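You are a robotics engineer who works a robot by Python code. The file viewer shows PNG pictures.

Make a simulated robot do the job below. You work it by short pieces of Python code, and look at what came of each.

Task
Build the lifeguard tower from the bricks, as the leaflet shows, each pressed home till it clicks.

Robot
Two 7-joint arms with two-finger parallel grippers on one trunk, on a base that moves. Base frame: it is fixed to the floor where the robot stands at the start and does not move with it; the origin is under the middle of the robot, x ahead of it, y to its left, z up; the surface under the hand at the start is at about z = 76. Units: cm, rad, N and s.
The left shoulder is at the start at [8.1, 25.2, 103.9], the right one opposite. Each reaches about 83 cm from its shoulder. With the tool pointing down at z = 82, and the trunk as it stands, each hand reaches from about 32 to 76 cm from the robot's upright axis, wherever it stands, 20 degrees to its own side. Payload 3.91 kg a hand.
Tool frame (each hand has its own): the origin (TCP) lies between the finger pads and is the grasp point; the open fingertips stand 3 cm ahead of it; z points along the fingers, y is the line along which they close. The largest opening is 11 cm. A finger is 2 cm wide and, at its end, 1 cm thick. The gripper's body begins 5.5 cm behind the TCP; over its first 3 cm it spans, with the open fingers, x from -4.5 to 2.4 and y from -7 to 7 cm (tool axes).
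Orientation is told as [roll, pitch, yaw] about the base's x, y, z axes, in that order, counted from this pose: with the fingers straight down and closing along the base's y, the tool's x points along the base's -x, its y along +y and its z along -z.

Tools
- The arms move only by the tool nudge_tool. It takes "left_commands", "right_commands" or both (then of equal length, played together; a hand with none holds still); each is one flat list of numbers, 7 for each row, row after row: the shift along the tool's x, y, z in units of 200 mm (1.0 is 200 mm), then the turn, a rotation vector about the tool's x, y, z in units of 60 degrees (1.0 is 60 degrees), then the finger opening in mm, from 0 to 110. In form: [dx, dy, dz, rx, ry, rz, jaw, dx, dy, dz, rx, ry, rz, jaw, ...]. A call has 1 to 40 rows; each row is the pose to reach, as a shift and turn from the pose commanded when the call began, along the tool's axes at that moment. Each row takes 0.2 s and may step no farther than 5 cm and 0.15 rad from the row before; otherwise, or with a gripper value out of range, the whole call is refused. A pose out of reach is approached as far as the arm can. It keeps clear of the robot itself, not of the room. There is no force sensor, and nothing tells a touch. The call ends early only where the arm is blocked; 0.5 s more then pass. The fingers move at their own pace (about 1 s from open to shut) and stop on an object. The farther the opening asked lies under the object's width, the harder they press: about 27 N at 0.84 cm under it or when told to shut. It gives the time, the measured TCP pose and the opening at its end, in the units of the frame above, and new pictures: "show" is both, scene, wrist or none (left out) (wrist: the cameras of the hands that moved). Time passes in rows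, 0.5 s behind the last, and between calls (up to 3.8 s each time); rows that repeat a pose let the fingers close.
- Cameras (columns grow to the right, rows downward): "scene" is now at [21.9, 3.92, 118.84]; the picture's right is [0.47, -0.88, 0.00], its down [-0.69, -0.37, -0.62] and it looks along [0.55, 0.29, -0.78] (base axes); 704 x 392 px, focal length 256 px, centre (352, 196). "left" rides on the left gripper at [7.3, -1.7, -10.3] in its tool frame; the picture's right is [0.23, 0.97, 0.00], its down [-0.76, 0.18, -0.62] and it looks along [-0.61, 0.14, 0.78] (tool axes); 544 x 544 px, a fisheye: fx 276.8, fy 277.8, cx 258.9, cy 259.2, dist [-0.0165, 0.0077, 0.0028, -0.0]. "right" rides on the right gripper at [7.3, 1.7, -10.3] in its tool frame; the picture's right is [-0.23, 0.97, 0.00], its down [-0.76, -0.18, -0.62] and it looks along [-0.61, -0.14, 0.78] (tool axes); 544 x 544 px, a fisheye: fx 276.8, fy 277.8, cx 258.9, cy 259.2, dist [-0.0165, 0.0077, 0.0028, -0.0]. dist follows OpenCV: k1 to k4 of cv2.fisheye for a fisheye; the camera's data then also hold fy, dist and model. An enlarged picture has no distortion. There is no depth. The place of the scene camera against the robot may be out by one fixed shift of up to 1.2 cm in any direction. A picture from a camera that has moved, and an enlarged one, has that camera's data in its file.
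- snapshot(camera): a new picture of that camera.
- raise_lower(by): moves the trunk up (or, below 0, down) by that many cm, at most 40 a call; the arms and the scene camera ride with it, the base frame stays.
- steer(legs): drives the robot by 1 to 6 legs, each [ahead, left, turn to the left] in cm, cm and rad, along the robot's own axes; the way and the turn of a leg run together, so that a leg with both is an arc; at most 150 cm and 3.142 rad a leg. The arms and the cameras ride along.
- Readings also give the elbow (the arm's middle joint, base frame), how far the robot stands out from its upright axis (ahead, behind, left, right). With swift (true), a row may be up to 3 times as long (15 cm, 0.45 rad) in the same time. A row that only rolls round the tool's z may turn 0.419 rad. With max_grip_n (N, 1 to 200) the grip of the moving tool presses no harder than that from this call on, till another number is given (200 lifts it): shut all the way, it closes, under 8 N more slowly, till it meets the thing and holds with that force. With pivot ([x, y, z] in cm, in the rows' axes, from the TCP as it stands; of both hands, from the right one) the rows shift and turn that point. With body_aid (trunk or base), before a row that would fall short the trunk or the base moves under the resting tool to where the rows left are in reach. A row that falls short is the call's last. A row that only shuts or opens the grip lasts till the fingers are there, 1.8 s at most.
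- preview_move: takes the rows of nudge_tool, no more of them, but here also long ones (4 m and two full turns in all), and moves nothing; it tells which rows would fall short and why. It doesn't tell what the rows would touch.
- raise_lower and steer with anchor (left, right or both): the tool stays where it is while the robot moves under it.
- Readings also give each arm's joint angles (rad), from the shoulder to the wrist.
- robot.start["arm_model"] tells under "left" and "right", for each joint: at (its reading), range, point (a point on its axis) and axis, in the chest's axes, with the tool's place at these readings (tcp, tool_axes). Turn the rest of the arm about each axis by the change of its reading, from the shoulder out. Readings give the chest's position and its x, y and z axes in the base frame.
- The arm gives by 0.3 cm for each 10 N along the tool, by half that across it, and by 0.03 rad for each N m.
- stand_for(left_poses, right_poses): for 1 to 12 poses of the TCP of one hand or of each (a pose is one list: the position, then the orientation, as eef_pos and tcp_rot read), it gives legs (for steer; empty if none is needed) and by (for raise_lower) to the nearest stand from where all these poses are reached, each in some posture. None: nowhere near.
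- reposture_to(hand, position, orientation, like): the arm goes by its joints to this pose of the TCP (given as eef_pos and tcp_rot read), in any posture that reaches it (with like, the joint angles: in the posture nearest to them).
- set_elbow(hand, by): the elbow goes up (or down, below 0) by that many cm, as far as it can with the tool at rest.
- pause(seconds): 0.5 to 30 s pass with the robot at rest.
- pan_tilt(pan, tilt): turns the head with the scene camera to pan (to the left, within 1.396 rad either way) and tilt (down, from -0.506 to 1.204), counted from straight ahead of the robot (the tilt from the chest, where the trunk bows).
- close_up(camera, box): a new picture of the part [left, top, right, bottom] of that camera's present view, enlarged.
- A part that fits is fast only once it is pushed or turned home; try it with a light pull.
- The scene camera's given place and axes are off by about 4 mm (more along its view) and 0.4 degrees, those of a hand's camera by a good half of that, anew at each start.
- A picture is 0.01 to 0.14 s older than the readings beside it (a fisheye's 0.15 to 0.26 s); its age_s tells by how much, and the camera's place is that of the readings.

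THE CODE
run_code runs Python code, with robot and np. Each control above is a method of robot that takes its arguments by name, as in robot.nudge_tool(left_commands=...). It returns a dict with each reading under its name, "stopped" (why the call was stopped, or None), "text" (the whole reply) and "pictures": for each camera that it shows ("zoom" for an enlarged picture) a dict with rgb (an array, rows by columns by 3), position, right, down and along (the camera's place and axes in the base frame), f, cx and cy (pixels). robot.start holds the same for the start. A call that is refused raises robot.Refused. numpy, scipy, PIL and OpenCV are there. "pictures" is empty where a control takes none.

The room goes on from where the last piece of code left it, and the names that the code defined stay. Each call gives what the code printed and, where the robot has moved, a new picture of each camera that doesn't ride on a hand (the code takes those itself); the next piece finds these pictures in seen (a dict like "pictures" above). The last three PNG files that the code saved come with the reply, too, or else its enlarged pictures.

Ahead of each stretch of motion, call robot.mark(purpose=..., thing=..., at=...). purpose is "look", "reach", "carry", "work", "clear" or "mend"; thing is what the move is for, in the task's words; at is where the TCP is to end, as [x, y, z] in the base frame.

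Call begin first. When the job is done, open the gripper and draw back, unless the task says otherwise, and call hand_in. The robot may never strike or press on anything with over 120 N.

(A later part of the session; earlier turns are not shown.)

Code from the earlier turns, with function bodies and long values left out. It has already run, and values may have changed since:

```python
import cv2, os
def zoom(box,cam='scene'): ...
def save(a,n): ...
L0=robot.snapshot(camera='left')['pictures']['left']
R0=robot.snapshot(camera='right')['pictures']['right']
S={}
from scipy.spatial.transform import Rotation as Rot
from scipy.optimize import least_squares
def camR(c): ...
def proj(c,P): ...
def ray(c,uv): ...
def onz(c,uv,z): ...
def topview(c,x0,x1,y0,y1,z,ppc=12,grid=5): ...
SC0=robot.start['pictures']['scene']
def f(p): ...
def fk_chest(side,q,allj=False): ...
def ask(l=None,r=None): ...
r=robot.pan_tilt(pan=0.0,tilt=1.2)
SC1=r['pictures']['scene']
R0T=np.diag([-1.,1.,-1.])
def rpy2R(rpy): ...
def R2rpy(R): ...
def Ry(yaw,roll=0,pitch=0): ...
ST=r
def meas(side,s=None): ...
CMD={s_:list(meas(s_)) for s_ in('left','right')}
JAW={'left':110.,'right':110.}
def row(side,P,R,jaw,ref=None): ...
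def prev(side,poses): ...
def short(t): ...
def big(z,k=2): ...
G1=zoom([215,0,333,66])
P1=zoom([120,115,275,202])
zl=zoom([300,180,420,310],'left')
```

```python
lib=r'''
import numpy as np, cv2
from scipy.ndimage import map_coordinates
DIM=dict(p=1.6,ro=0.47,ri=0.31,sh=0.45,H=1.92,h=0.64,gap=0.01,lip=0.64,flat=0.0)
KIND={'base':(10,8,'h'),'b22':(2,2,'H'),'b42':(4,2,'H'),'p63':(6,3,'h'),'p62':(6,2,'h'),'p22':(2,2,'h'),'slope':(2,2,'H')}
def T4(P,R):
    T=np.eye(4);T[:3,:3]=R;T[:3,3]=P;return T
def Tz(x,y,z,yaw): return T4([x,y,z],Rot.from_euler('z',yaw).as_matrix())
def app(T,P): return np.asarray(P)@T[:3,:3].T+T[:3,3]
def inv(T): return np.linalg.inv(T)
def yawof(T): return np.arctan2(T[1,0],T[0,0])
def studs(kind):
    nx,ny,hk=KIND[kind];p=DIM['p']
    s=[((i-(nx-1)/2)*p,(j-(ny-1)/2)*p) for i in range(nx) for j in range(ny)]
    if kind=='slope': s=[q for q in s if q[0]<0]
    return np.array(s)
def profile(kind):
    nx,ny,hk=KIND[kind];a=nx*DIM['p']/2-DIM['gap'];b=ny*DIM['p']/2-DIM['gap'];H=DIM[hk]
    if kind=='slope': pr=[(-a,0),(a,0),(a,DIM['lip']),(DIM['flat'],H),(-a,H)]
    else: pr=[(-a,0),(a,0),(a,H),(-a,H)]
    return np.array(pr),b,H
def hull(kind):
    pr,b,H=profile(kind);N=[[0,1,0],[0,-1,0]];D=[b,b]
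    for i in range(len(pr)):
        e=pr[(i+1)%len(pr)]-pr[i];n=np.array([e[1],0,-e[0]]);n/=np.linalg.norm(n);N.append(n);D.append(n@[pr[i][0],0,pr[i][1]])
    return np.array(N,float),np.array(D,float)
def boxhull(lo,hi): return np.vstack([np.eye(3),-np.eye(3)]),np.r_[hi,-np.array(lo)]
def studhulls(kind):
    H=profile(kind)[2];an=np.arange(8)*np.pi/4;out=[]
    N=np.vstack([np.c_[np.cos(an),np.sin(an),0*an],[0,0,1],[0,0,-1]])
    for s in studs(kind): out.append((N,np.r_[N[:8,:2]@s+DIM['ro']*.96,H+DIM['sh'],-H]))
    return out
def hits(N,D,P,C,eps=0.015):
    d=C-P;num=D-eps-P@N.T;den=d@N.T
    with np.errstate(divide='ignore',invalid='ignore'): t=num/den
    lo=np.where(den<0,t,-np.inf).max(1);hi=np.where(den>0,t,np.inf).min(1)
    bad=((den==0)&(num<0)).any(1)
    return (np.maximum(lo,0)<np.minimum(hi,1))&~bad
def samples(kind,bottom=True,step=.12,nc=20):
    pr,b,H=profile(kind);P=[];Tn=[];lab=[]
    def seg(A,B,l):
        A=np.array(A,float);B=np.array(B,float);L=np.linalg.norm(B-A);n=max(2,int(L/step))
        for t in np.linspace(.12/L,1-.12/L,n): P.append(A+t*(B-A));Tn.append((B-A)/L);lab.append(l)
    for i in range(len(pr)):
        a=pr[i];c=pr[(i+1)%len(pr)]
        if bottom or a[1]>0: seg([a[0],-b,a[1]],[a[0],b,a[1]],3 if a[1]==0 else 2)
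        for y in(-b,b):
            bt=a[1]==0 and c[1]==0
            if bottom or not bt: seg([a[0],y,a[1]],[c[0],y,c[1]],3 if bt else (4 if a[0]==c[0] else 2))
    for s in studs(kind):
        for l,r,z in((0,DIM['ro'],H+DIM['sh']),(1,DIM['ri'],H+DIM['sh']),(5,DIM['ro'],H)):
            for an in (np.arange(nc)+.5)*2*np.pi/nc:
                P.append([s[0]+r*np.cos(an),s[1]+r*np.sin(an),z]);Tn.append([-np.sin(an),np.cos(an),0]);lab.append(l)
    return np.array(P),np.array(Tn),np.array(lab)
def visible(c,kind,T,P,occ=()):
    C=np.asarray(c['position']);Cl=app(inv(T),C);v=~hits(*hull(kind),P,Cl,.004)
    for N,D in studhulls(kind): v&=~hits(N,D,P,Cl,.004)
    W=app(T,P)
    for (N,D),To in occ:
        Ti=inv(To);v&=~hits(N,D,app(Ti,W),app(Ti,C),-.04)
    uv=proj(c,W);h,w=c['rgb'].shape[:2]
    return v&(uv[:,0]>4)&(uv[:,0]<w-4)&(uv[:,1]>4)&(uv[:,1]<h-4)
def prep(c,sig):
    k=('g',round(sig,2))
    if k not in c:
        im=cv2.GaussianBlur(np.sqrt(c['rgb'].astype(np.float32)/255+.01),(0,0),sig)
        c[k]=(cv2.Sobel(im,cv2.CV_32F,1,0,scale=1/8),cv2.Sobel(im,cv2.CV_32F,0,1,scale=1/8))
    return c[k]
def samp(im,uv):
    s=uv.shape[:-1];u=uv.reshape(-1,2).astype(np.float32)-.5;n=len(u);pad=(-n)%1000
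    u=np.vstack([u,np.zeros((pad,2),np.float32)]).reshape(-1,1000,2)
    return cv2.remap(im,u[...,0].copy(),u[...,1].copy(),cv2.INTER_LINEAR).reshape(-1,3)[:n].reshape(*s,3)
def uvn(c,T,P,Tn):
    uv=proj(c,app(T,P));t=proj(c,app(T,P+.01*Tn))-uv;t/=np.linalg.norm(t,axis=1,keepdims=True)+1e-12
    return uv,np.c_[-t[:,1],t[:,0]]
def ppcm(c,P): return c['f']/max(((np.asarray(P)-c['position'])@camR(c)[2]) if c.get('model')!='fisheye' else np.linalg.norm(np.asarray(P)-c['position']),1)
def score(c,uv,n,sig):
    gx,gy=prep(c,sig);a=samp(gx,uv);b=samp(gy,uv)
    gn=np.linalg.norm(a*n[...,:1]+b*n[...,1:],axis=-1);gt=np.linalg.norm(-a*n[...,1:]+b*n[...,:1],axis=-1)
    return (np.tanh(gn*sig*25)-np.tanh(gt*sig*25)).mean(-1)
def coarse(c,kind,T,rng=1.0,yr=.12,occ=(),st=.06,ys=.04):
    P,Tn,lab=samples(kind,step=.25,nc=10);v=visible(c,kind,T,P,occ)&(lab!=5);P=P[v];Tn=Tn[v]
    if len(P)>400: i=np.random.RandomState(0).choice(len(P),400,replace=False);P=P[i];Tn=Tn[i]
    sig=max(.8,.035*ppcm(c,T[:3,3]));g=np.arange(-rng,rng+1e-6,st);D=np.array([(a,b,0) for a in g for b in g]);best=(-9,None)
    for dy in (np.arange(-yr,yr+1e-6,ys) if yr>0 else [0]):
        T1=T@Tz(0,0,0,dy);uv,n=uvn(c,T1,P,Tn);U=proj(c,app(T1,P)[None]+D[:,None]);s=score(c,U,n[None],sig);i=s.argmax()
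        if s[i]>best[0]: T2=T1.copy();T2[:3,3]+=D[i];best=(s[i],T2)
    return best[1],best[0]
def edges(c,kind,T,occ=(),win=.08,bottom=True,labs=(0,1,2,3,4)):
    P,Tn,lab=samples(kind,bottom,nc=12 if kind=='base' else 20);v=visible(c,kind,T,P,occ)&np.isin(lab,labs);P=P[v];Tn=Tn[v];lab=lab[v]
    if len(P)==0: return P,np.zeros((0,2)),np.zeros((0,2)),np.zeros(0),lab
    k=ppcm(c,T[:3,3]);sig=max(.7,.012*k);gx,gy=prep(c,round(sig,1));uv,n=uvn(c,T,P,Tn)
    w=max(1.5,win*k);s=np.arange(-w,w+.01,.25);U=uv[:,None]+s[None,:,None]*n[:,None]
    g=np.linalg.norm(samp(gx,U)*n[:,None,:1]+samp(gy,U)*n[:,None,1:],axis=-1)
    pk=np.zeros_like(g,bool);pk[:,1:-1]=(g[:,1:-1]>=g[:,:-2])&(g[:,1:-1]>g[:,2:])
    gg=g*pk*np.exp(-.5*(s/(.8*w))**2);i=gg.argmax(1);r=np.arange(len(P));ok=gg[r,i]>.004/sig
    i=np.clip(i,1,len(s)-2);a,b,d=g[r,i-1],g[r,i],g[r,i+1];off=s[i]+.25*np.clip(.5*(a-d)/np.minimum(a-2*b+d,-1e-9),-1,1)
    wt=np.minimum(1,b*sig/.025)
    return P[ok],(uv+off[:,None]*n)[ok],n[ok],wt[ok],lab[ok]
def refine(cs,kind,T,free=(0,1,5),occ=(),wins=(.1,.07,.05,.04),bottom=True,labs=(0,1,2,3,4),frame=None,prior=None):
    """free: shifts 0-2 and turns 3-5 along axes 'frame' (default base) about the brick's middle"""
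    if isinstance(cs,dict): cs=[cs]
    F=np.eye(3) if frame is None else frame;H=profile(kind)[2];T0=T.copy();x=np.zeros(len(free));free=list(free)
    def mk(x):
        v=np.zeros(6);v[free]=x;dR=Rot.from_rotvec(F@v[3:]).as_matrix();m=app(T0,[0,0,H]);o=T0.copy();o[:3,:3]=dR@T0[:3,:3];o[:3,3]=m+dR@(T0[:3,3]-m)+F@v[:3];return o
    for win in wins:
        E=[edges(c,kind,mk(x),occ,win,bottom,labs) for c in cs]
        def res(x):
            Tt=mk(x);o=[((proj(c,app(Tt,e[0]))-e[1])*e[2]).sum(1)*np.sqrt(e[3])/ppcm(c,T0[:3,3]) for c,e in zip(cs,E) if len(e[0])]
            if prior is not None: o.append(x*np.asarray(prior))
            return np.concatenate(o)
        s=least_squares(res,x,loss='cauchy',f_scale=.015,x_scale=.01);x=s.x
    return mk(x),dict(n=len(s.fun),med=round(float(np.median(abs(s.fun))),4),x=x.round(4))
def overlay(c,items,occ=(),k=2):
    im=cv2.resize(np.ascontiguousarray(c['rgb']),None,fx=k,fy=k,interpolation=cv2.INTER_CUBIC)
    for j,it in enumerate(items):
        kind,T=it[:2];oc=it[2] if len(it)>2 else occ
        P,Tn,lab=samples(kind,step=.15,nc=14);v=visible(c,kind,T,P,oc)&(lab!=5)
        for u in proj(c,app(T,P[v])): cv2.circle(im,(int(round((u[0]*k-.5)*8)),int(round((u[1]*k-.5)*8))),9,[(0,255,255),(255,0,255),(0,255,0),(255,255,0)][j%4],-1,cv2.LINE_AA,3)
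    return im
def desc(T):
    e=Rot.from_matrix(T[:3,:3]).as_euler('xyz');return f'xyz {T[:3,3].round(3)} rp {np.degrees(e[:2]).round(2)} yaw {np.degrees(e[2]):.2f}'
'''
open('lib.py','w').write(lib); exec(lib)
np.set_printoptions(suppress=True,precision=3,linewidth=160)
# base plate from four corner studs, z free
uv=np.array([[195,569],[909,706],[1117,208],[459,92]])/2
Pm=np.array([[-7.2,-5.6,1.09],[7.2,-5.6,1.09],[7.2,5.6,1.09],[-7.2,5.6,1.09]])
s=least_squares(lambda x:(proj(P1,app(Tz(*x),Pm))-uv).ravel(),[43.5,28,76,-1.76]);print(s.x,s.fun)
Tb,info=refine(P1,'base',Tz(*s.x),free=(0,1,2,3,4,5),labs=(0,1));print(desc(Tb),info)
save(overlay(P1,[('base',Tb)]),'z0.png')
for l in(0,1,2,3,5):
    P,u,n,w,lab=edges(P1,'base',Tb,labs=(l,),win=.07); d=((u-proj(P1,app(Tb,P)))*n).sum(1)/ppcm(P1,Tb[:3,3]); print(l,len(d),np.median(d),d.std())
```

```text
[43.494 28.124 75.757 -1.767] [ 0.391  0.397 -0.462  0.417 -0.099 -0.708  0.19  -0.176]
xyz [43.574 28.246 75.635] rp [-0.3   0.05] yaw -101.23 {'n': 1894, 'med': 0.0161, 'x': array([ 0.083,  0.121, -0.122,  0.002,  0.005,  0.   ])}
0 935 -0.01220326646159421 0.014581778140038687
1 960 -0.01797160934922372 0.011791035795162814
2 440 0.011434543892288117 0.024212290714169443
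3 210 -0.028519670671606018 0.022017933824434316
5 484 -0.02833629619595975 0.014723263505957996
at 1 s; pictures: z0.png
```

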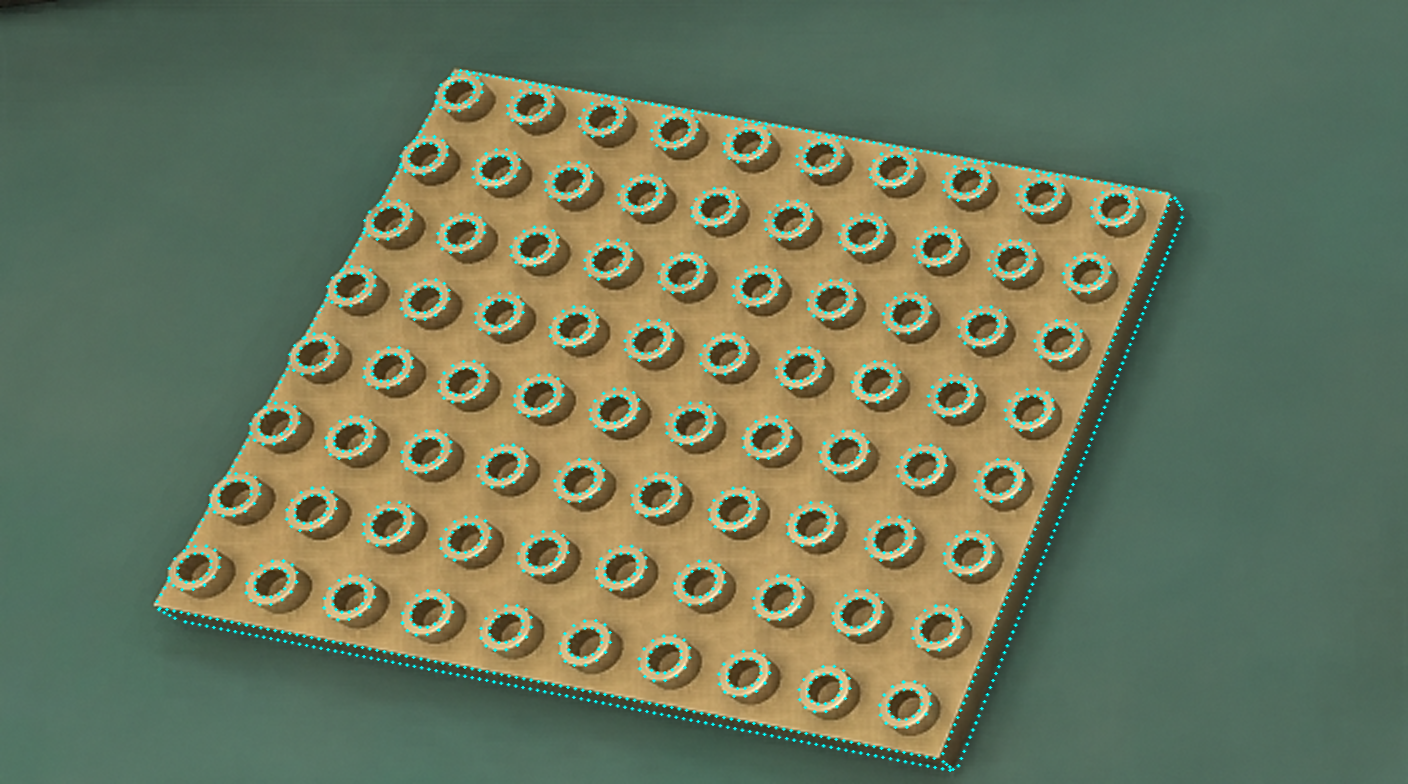

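```python
def zat(cam,c,P,half,minf=6):
    """close-up of camera cam (present view c) around point(s) P"""
    P=np.atleast_2d(P);pts=np.concatenate([P+np.array([a,b,0])*half for a in(-1,1) for b in(-1,1)]);uv=proj(c,pts)
    lo=uv.min(0);hi=uv.max(0);h,w=c['rgb'].shape[:2];m=(lo+hi)/2;k=min(minf,w/(hi[0]-lo[0]),h/(hi[1]-lo[1]));k=max(k,1.01)
    hw=np.array([w,h])/k/2;m=np.clip(m,hw,np.array([w,h])-hw)
    return zoom([m[0]-hw[0],m[1]-hw[1],m[0]+hw[0],m[1]+hw[1]],cam)
def fitdims(obs,names,iters=3):
    # obs: list of [c,kind,T,free]
    for it in range(iters):
        E=[]
        for c,kind,T,free in obs:
            P,u,n,w,lab=edges(c,kind,T,win=.08,labs=(0,1,2,3,4,5)); J=[]
            P0=samples_fixed(kind); idx=[np.argmin(((P0-p)**2).sum(1)) for p in P]
            for nm in names:
                DIM[nm]+=1e-4; J.append((samples_fixed(kind)[idx]-P0[idx])/1e-4); DIM[nm]-=1e-4
            E.append((P,u,n,w,np.array(J)))
        def un(x):
            o=[];k=len(names)
            for c,kind,T,free in obs:
                v=np.zeros(6);v[list(free)]=x[k:k+len(free)];k+=len(free);T2=T.copy();T2[:3,:3]=Rot.from_rotvec(v[3:]).as_matrix()@T[:3,:3];T2[:3,3]+=v[:3];o.append(T2)
            return o
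        def res(x):
            return np.concatenate([((proj(ob[0],app(T,e[0]+np.tensordot(x[:len(names)],e[4],1)))-e[1])*e[2]).sum(1)*np.sqrt(e[3])/ppcm(ob[0],T[:3,3]) for ob,T,e in zip(obs,un(x),E)])
        s=least_squares(res,np.zeros(len(names)+sum(len(o[3]) for o in obs)),loss='cauchy',f_scale=.015,x_scale=.01)
        for o,T in zip(obs,un(s.x)): o[2]=T
        for nm,d in zip(names,s.x): DIM[nm]+=d
        print({k:round(DIM[k],3) for k in names},np.median(abs(s.fun)).round(4))
def samples_fixed(kind): return samples(kind,nc=12 if kind=='base' else 20)[0]
obs=[[P1,'base',Tb,(0,1,2,3,4,5)]]
fitdims(obs,['ro','ri','sh','h','gap']);Tb=obs[0][2];print(desc(Tb))
for cam,c in(('left',L0),('right',R0)):
    z=zat(cam,c,Tb[:3,3],8.5); T,sc=coarse(z,'base',Tz(43.6,29.2,75.8,-1.767),rng=.78,yr=0); T,info=refine(z,'base',T,free=(0,1,2,3,4,5),wins=(.15,.1,.1,.07,.05));print(cam,desc(T),info,sc)
    save(overlay(z,[('base',T)]),f'z{cam}.png')
T,sc=coarse(S[2],'base',Tz(43.6,28.2,75.7,-1.767),rng=.78,yr=0); T,info=refine(S[2],'base',T,free=(0,1,2,3,4,5),wins=(.15,.1,.1,.07,.05));print('scene0',desc(T),info,sc)
```

```text
{'ro': np.float64(0.458), 'ri': np.float64(0.291), 'sh': np.float64(0.413), 'h': np.float64(0.606), 'gap': np.float64(0.022)} 0.0069
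{'ro': np.float64(0.459), 'ri': np.float64(0.291), 'sh': np.float64(0.413), 'h': np.float64(0.596), 'gap': np.float64(0.022)} 0.007
{'ro': np.float64(0.459), 'ri': np.float64(0.291), 'sh': np.float64(0.413), 'h': np.float64(0.595), 'gap': np.float64(0.022)} 0.0069
xyz [43.539 28.198 75.782] rp [-0.3  -0.02] yaw -101.27
left xyz [43.625 28.671 76.141] rp [0.14 0.1 ] yaw -101.04 {'n': 2530, 'med': 0.0094, 'x': array([-0.097,  0.13 ,  0.341,  0.001, -0.003,  0.004])} 0.5892492285472786
right xyz [43.476 29.201 76.031] rp [ 1.06 -0.58] yaw -101.28 {'n': 1838, 'med': 0.0435, 'x': array([ 0.046, -0.111,  0.23 , -0.013, -0.016, -0.001])} 0.3831505211626255
scene0 xyz [43.497 28.    75.72 ] rp [-0.32 -0.18] yaw -101.26 {'n': 2425, 'med': 0.018, 'x': array([-0.039, -0.019,  0.02 , -0.002,  0.006, -0.   ])} 0.5321789726059414
at 1 s; pictures: zleft.png, zright.png
```

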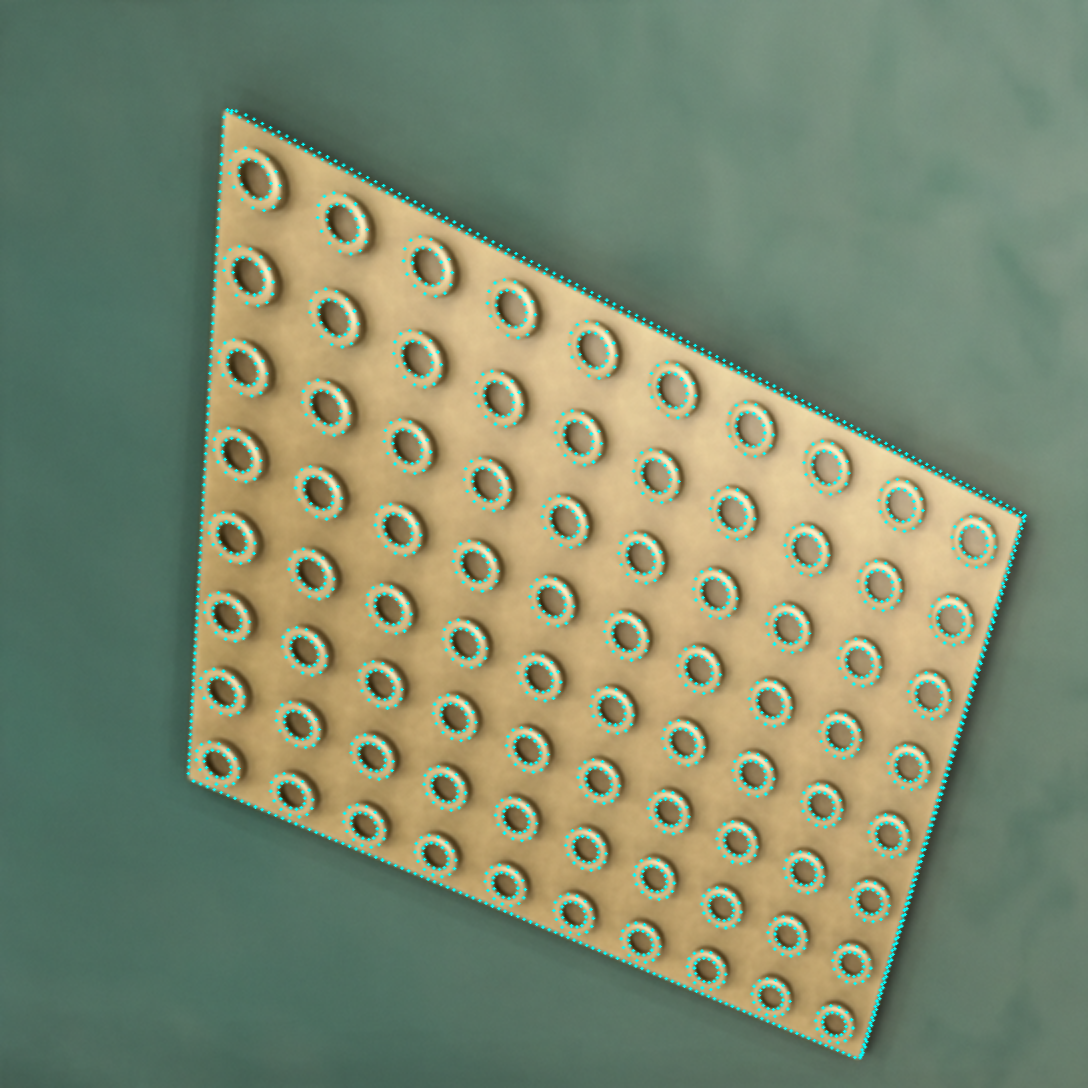

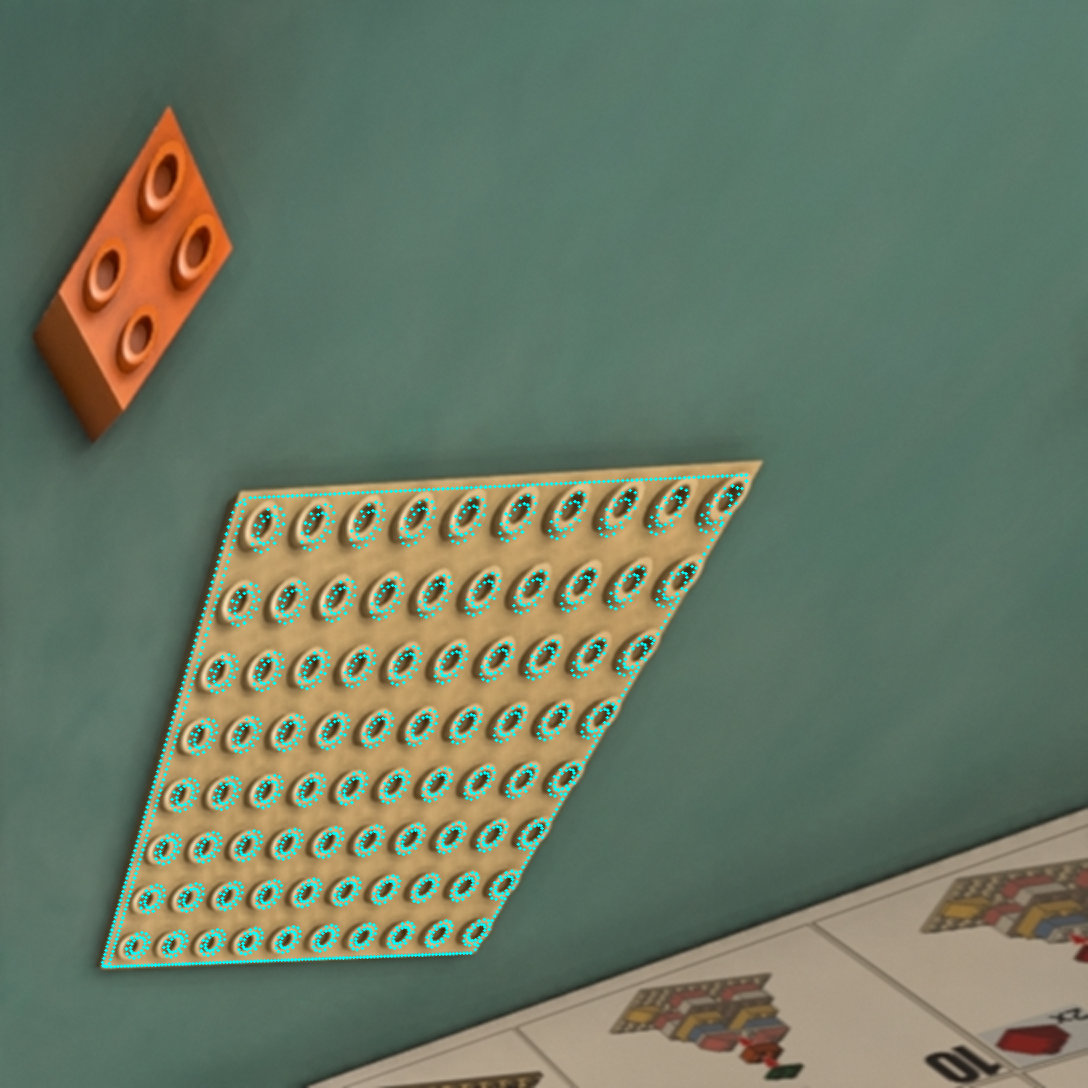

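```python
zr=zat('right',R0,Tb[:3,3],8.5)
best=[]
for zz in(76.0,76.2,76.4,76.6):
  for yy in(-1.76,-1.77):
    T,sc=coarse(zr,'base',Tz(43.4,28.9,zz,yy),rng=.7,yr=0); best.append((sc,T)); print(zz,yy,round(sc,3),desc(T))
T=max(best,key=lambda a:a[0])[1]
T,info=refine(zr,'base',T,free=(0,1,2,3,4,5),wins=(.1,.1,.07,.05));print(desc(T),info)
```

```text
76.0 -1.76 0.45 xyz [43.36 29.16 76.  ] rp [0. 0.] yaw -100.84
76.0 -1.77 0.43 xyz [43.36 29.16 76.  ] rp [0. 0.] yaw -101.41
76.2 -1.76 0.555 xyz [43.36 29.04 76.2 ] rp [0. 0.] yaw -100.84
76.2 -1.77 0.483 xyz [43.36 28.98 76.2 ] rp [0. 0.] yaw -101.41
76.4 -1.76 0.636 xyz [43.36 28.86 76.4 ] rp [0. 0.] yaw -100.84
76.4 -1.77 0.544 xyz [43.3  28.86 76.4 ] rp [0. 0.] yaw -101.41
76.6 -1.76 0.611 xyz [43.36 28.68 76.6 ] rp [0. 0.] yaw -100.84
76.6 -1.77 0.556 xyz [43.3  28.68 76.6 ] rp [0. 0.] yaw -101.41
xyz [43.333 28.687 76.587] rp [0.28 0.14] yaw -100.99 {'n': 2435, 'med': 0.022, 'x': array([-0.03 , -0.173,  0.187,  0.001, -0.005, -0.003])}
at 1 s; pictures: 077_zoom.png
```

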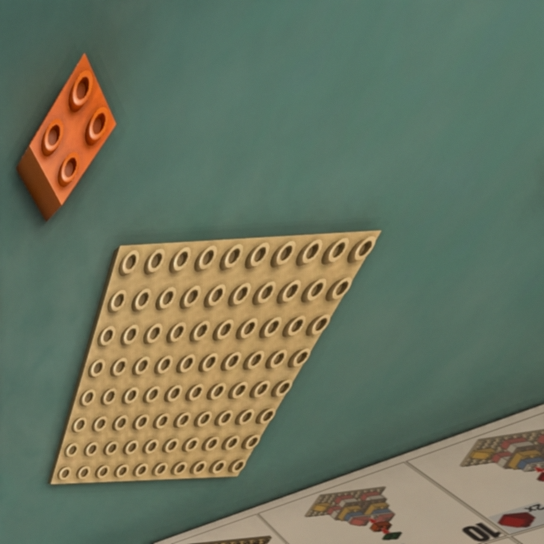

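```python
def search(c,kind,x,y,z,yaws,rng=1.0,occ=()):
    b=max((coarse(c,kind,Tz(x,y,z,yw),rng=rng,yr=0,occ=occ,st=.1) for yw in yaws),key=lambda a:a[1])
    T,sc=coarse(c,kind,b[0],rng=.2,yr=.08,ys=.02,st=.05,occ=occ); return T,sc
guess={'slopeY':('slope',37.3,47.8,-140),'blueL':('b22',40,55,0),'redR1':('b22',59.6,12.2,0),'yel1':('b42',52.2,5.8,-10),'yel2':('b42',40.6,9.2,-66),'slopeR':('slope',44.3,-5.5,-120),'blueR':('b22',56.3,-6.5,20),'whiteR1':('b22',65.3,-14.8,-35),'whiteR2':('b22',72.5,-12,25),'redR2':('b22',79,-11.5,-35),'brown1':('p63',74.8,10.8,-43),'brown2':('p63',72.5,-3.2,35),'green':('p22',81,23,-40),'orange':('b22',31.5,17.3,45)}
BR={};tiles=[];OBS={}
for nm,(kind,x,y,yw) in guess.items():
    z=zat('scene',SC1,[x,y,77],4)
    T,sc=search(z,kind,x,y,75.76,np.radians(yw+np.arange(-15,16,5)),rng=1.3); T,info=refine(z,kind,T,labs=(0,1,2))
    BR[nm]=[kind,T];OBS[nm]=z;print(nm,desc(T),round(sc,2),info['med'])
    im=overlay(z,[(kind,T)]);u=(proj(z,app(T,[0,0,1]))*2).astype(int);im=np.pad(im,((200,200),(200,200),(0,0)));tiles.append(im[u[1]+30:u[1]+370,u[0]+30:u[0]+370])
while len(tiles)%4: tiles.append(tiles[0]*0)
save(np.vstack([np.hstack(tiles[i:i+4]) for i in range(0,len(tiles),4)]),'z0.png')
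```

```text
slopeY xyz [37.338 47.908 75.76 ] rp [0. 0.] yaw -139.27 0.72 0.0073
blueL xyz [39.858 55.001 75.76 ] rp [0. 0.] yaw 1.04 0.72 0.0094
redR1 xyz [59.711 12.232 75.76 ] rp [0. 0.] yaw -6.00 0.67 0.0098
yel1 xyz [52.239  5.698 75.76 ] rp [0. 0.] yaw -12.57 0.68 0.0081
yel2 xyz [40.741  9.088 75.76 ] rp [0. 0.] yaw -65.54 0.66 0.0062
slopeR xyz [44.276 -5.582 75.76 ] rp [0. 0.] yaw -119.04 0.68 0.0078
blueR xyz [56.702 -6.68  75.76 ] rp [0. 0.] yaw 24.43 0.64 0.009
whiteR1 xyz [ 65.718 -15.139  75.76 ] rp [0. 0.] yaw -31.57 0.63 0.0068
whiteR2 xyz [ 73.153 -12.782  75.76 ] rp [0. 0.] yaw 24.47 0.61 0.0072
redR2 xyz [ 79.683 -11.977  75.76 ] rp [0. 0.] yaw -51.97 0.41 0.011
brown1 xyz [75.437 10.862 75.76 ] rp [0. 0.] yaw -40.93 0.67 0.014
brown2 xyz [73.106 -3.252 75.76 ] rp [0. 0.] yaw 35.33 0.68 0.0133
green xyz [81.674 23.036 75.76 ] rp [0. 0.] yaw -29.45 0.55 0.0101
orange xyz [31.394 17.448 75.76 ] rp [0. 0.] yaw 39.70 0.66 0.0053
at 1 s; pictures: z0.png
```

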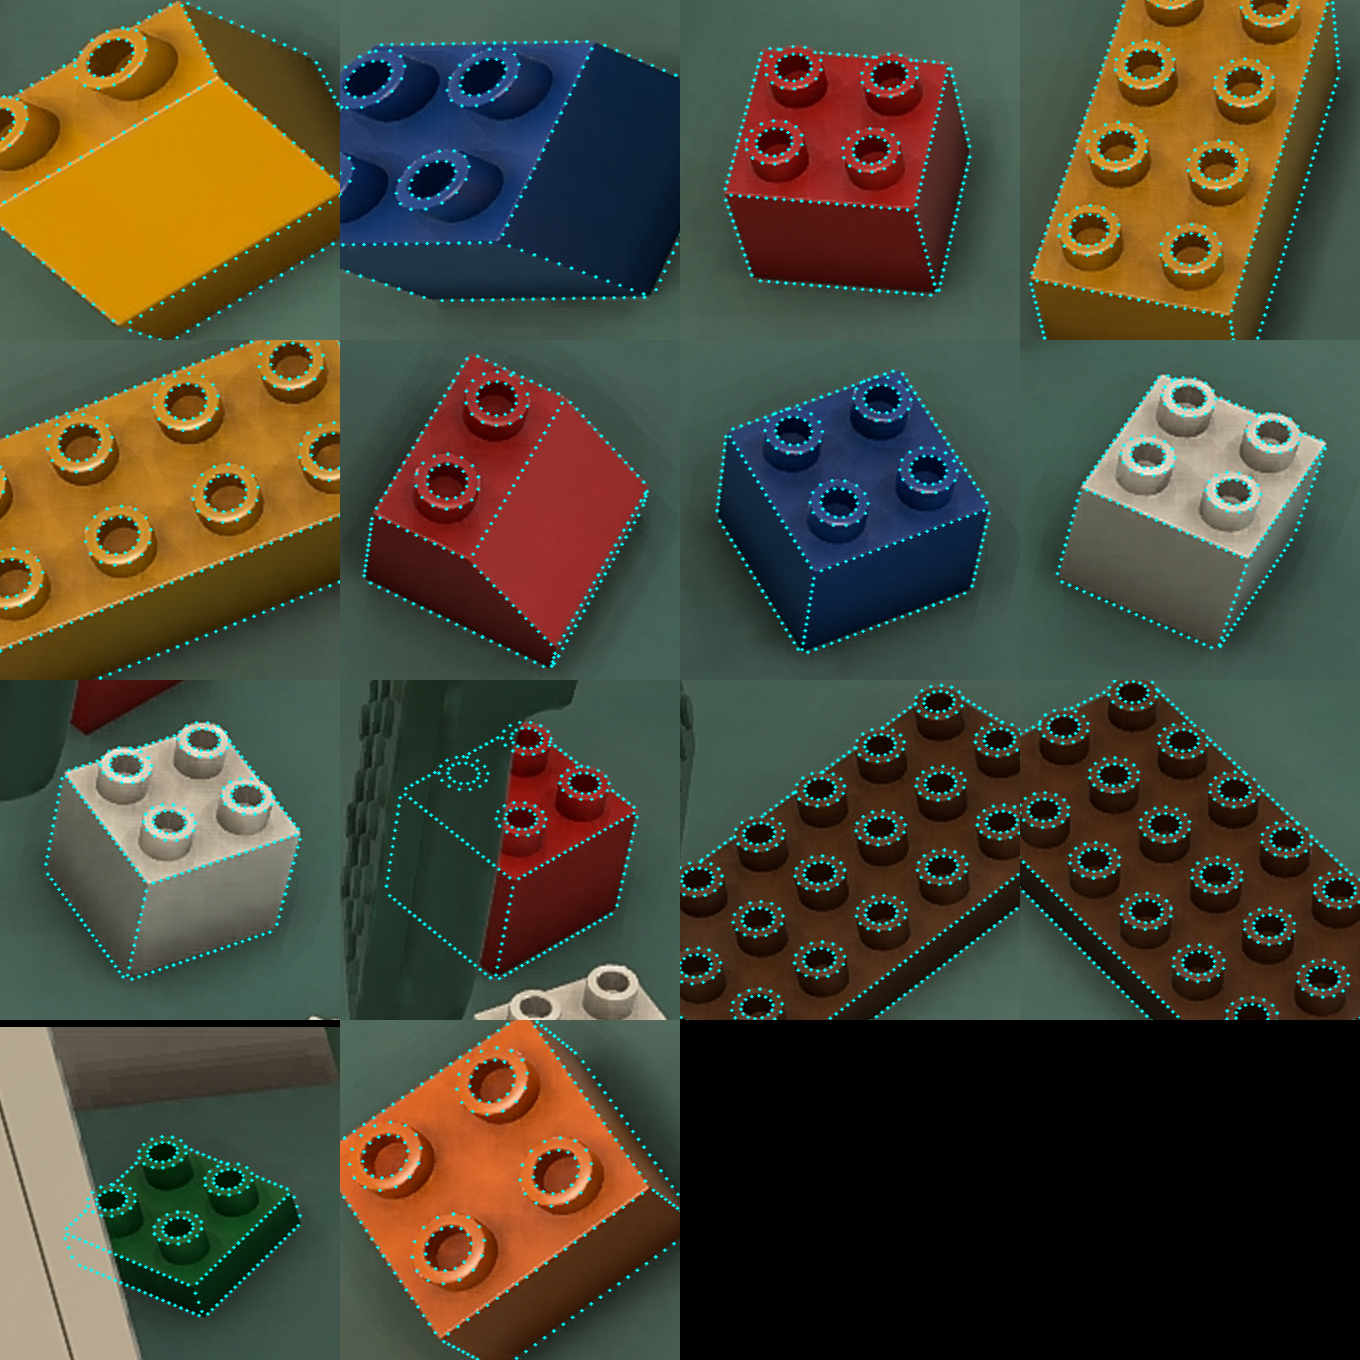

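```python
DIM['lip']=.75;DIM['flat']=0.001
obs=[[OBS[n],BR[n][0],BR[n][1],(0,1,5)] for n in('slopeY','blueL','redR1','yel1','yel2','slopeR','blueR','whiteR1','whiteR2','brown1','brown2','orange')]
_s=samples
def samples(kind,bottom=True,step=.12,nc=20): return _s(kind,bottom,step,nc)
fitdims(obs,['ro','ri','sh','h','gap','H','lip','flat'])
print(DIM)
for nm,c,kind,uv,yws,z in [('whiteL1',zl,'b22',(298/2,640/2),range(-45,45,5),76.14),('whiteL2',zl,'b22',(292/2,938/2),range(-45,45,5),76.14),('plateW',zl,'p62',(540/2,335/2),range(45,90,5),76.14),('redL1',S[0],'b22',(342/2,408/2),range(-45,45,5),75.72),('plateW_s',S[0],'p62',(530/2,315/2),range(45,90,5),75.72),('slopeL',S[0],'slope',(628/2,178/2),range(60,200,5),75.72),('redL2',S[0],'b22',(636/2,100/2),range(-45,45,5),75.72)]:
    p=onz(c,uv,z+profile(kind)[2]+.4); T,sc=search(c,kind,p[0],p[1],z,np.radians(list(yws)),rng=1.3); T,info=refine(c,kind,T,labs=(0,1,2)); print(nm,desc(T),round(sc,2),info['med']); BR[nm]=[kind,T]
save(overlay(zl,[BR[n] for n in('whiteL1','whiteL2','plateW','slopeL','redL2')]),'z0.png')
save(overlay(S[0],[BR[n] for n in('redL1','plateW_s','slopeL','redL2')]),'z1.png')
```

```text
{'ro': np.float64(0.458), 'ri': np.float64(0.29), 'sh': np.float64(0.418), 'h': np.float64(0.578), 'gap': np.float64(0.03), 'H': np.float64(1.883), 'lip': np.float64(0.659), 'flat': np.float64(-0.035)} 0.0084
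{'ro': np.float64(0.458), 'ri': np.float64(0.29), 'sh': np.float64(0.418), 'h': np.float64(0.578), 'gap': np.float64(0.03), 'H': np.float64(1.882), 'lip': np.float64(0.659), 'flat': np.float64(-0.04)} 0.0085
{'ro': np.float64(0.458), 'ri': np.float64(0.29), 'sh': np.float64(0.418), 'h': np.float64(0.578), 'gap': np.float64(0.03), 'H': np.float64(1.882), 'lip': np.float64(0.659), 'flat': np.float64(-0.04)} 0.0086
{'p': 1.6, 'ro': np.float64(0.45830384197525753), 'ri': np.float64(0.2900799970353372), 'sh': np.float64(0.4176088679641717), 'H': np.float64(1.882361629949813), 'h': np.float64(0.5780990577964001), 'gap': np.float64(0.030031100546404395), 'lip': np.float64(0.6586330646950823), 'flat': np.float64(-0.04028903962778478)}
whiteL1 xyz [61.771 64.96  76.14 ] rp [0. 0.] yaw 13.97 0.51 0.0228
whiteL2 xyz [72.468 69.417 76.14 ] rp [0. 0.] yaw -23.43 0.4 0.0177
plateW xyz [52.559 67.754 76.14 ] rp [0. 0.] yaw 63.55 0.59 0.0199
redL1 xyz [42.738 66.737 75.72 ] rp [0. 0.] yaw -4.32 0.53 0.0283
plateW_s xyz [52.168 66.199 75.72 ] rp [0. 0.] yaw 63.22 0.45 0.0361
slopeL xyz [62.261 70.575 75.72 ] rp [0. 0.] yaw 116.94 0.33 0.0406
redL2 xyz [66.773 76.211 75.72 ] rp [0. 0.] yaw -40.62 0.15 0.0328
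at 1 s; pictures: z0.png, z1.png
```

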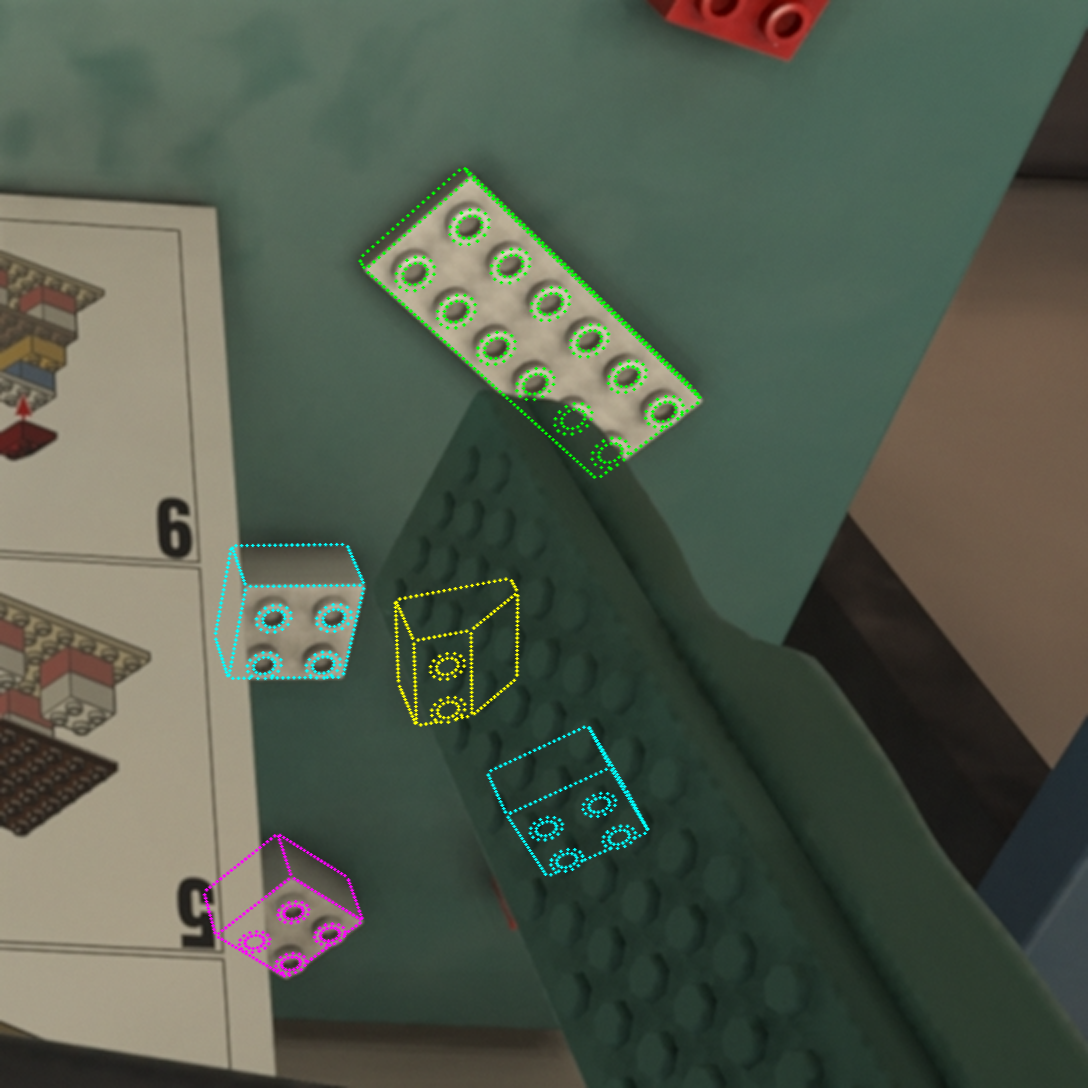

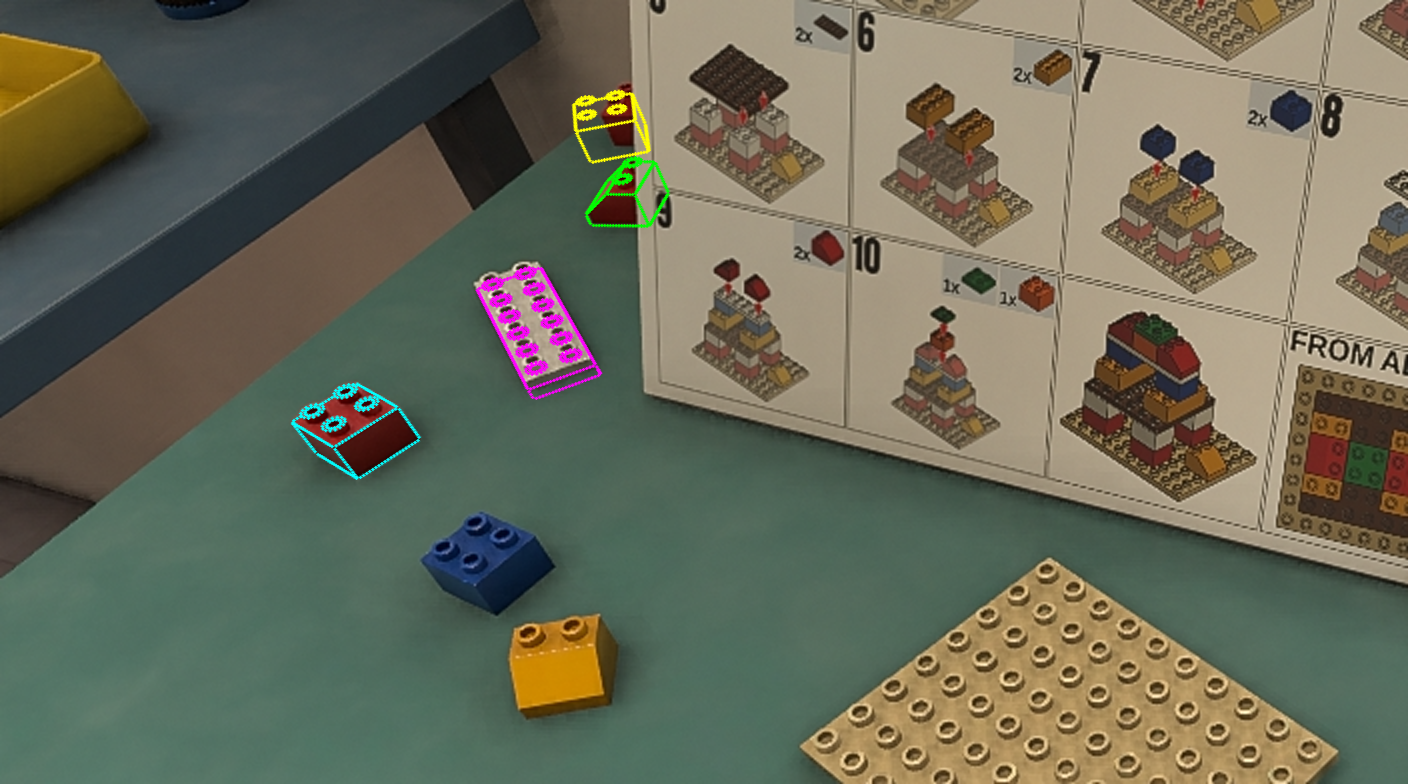

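```python
for k,v in dict(ro=.458,ri=.29,sh=.418,H=1.89,h=.585,gap=.028,lip=.68,flat=-.03).items(): DIM[k]=v
TH=np.radians(9.9);EA=np.array([np.cos(TH),np.sin(TH),0]);EB=np.array([-np.sin(TH),np.cos(TH),0])
def ab(P): P=np.asarray(P);return np.stack([P@EA,P@EB,P[...,2]],-1)
def unab(a,b,z): return a*EA+b*EB+np.array([0,0,z])
print('back edge',ab(onz(G1,np.array([[366,81],[610,56],[900,24],[1120,3]])/2,75.76)),ab(onz(zl,np.array([[280,1018],[560,1028]])/2,76.14)))
print('front',ab(onz(SC1,np.array([[790,481],[1400,378]])/2,75.76)),ab(onz(L0,[903/2,92/2],76.14)))
print('leaflet',ab(onz(zl,[217/2,209/2],76.3)),ab(onz(zl,[2/2,195/2],76.3)),'foot',ab(onz(G1,np.array([[612,379],[630,780]])/2,75.9)))
a=zoom([400,330,544,474],'left');b=zoom([0,360,144,504],'right')
save(np.hstack([a['rgb'],b['rgb']]),'z0.png');WA,WB=a,b
S1b=zoom([200,0,704,280]);
save(cv2.resize(SC0['rgb'][:200,400:704],None,fx=4,fy=4,interpolation=cv2.INTER_CUBIC),'z1.png')
```

```text
back edge [[88.796 10.666 75.76 ]
 [88.722  5.736 75.76 ]
 [88.705 -0.189 75.76 ]
 [88.588 -4.719 75.76 ]] [[89.471 57.529 76.14 ]
 [89.429 67.011 76.14 ]]
front [[ 27.271 -11.779  75.76 ]
 [ 26.962 -66.063  75.76 ]] [27.87  67.664 76.14 ]
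leaflet [60.679 49.11  76.3  ] [60.615 43.879 76.3  ] foot [[78.998  6.145 75.9  ]
 [68.538  6.354 75.9  ]]
at 1 s; pictures: z0.png, z1.png
```

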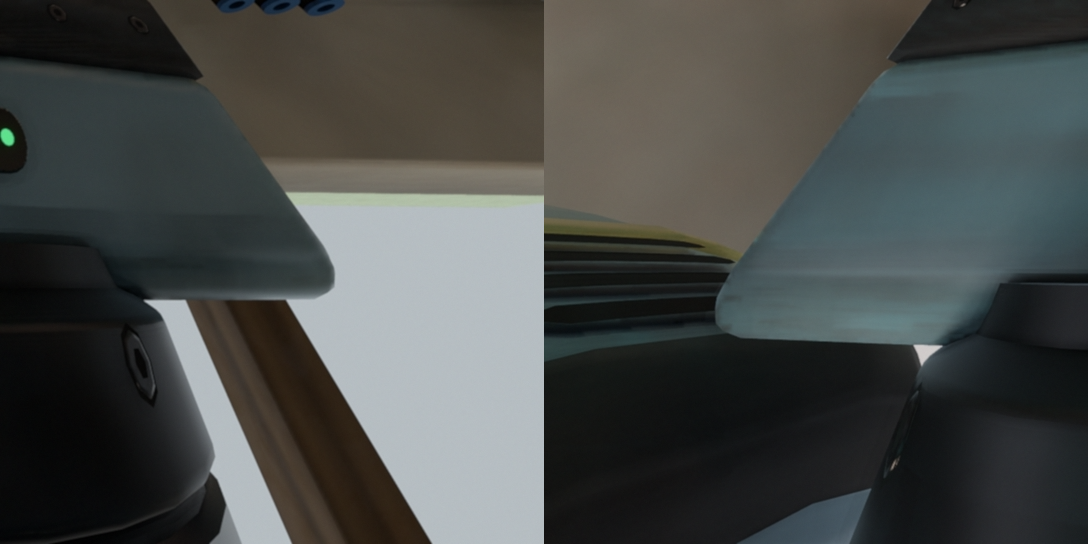

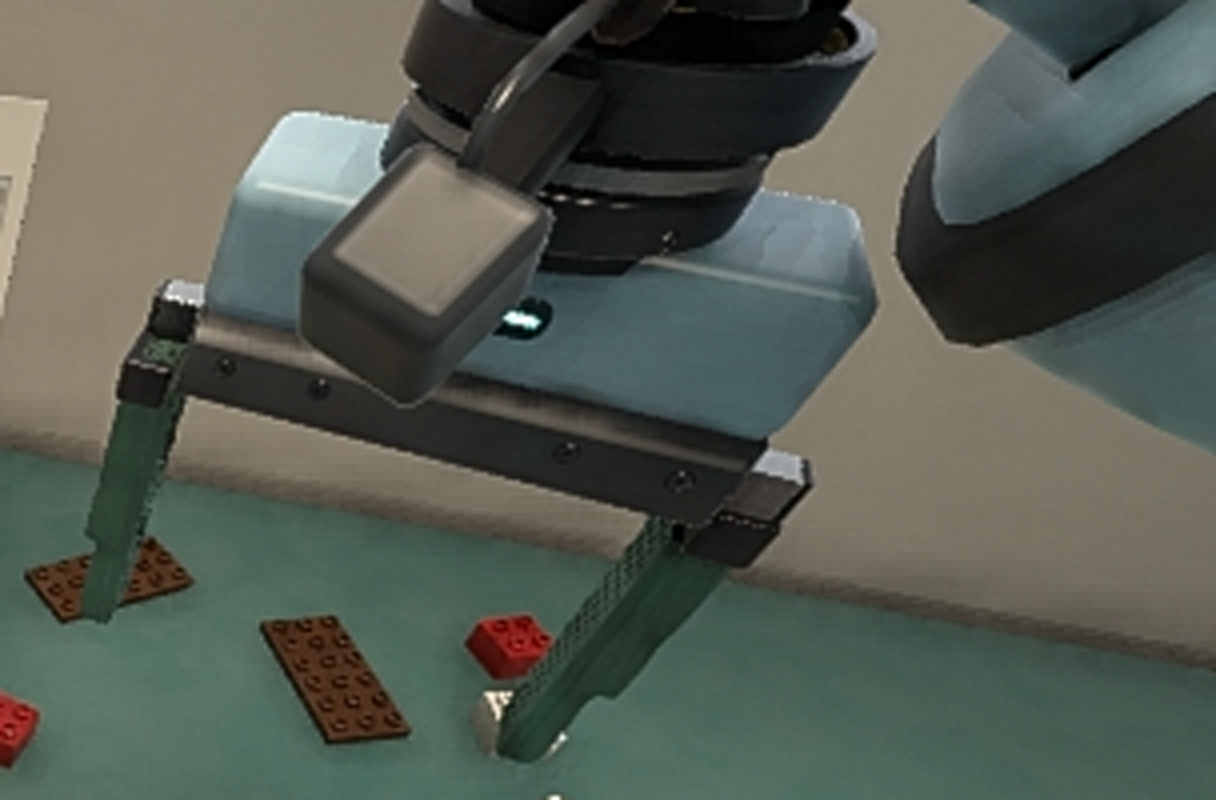

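```python
b=zoom([385,450,505,544],'right');WB=b
c=zoom([0,380,144,524],'left');WC=c
save(np.hstack([b['rgb'],c['rgb']]),'z0.png')
for v in(158,193,206):
    d=ab(ray(WA,[400,v+(1 if v<200 else 0)]));p=ab(WA['position']);print(v,d,[(A_,round(p[2]+d[2]/d[0]*(A_-p[0]),1)) for A_ in(90,100,110,130)])
```

```text
158 [ 0.559  0.82  -0.125] [(90, np.float64(109.6)), (100, np.float64(107.4)), (110, np.float64(105.1)), (130, np.float64(100.7))]
193 [ 0.59   0.803 -0.087] [(90, np.float64(113.3)), (100, np.float64(111.8)), (110, np.float64(110.4)), (130, np.float64(107.4))]
206 [ 0.599  0.797 -0.075] [(90, np.float64(114.5)), (100, np.float64(113.2)), (110, np.float64(112.0)), (130, np.float64(109.5))]
at 1 s; pictures: z0.png
```

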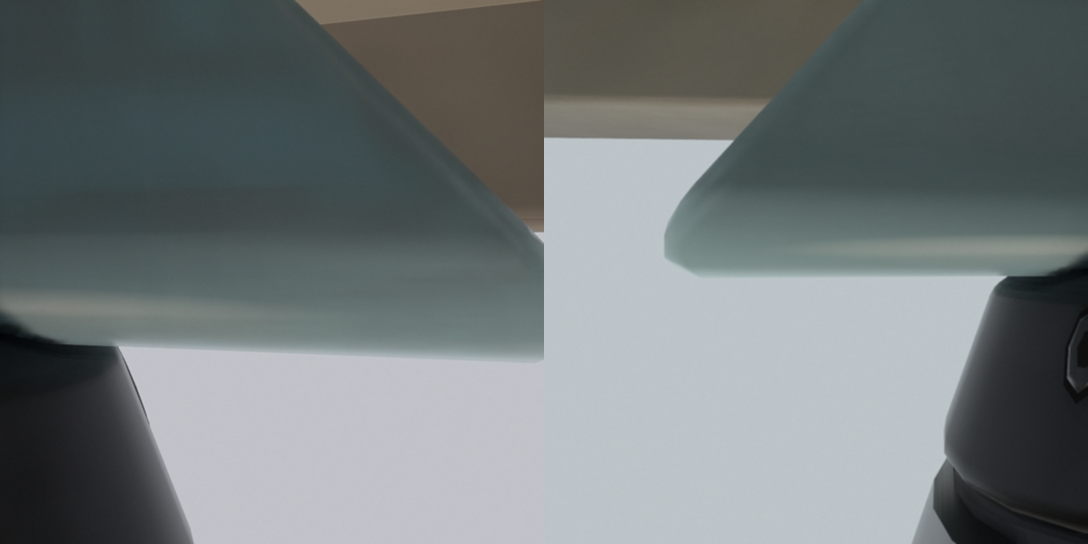

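```python
for cc,uv in((WB,[540,232]),(WB,[535,220]),(WB,[525,213]),(WC,[60,97]),(WC,[60,138])):
    d=ab(ray(cc,uv));p=ab(cc['position']);print(uv,d,[(A_,float(round(p[2]+d[2]/d[0]*(A_-p[0]),1))) for A_ in(90,100,110,130,160)])
WD=zoom([440,430,531,521],'right');save(big(WD),'z0.png')
```

```text
[540, 232] [0.866 0.5   0.002] [(90, 110.7), (100, 110.7), (110, 110.7), (130, 110.8), (160, 110.8)]
[535, 220] [ 0.864  0.504 -0.006] [(90, 110.3), (100, 110.2), (110, 110.1), (130, 110.0), (160, 109.7)]
[525, 213] [ 0.864  0.503 -0.011] [(90, 110.0), (100, 109.8), (110, 109.7), (130, 109.5), (160, 109.1)]
[60, 97] [ 0.574 -0.809 -0.128] [(90, 109.6), (100, 107.4), (110, 105.1), (130, 100.7), (160, 94.0)]
[60, 138] [ 0.605 -0.791 -0.093] [(90, 113.1), (100, 111.5), (110, 110.0), (130, 106.9), (160, 102.3)]
at 1 s; pictures: z0.png
```

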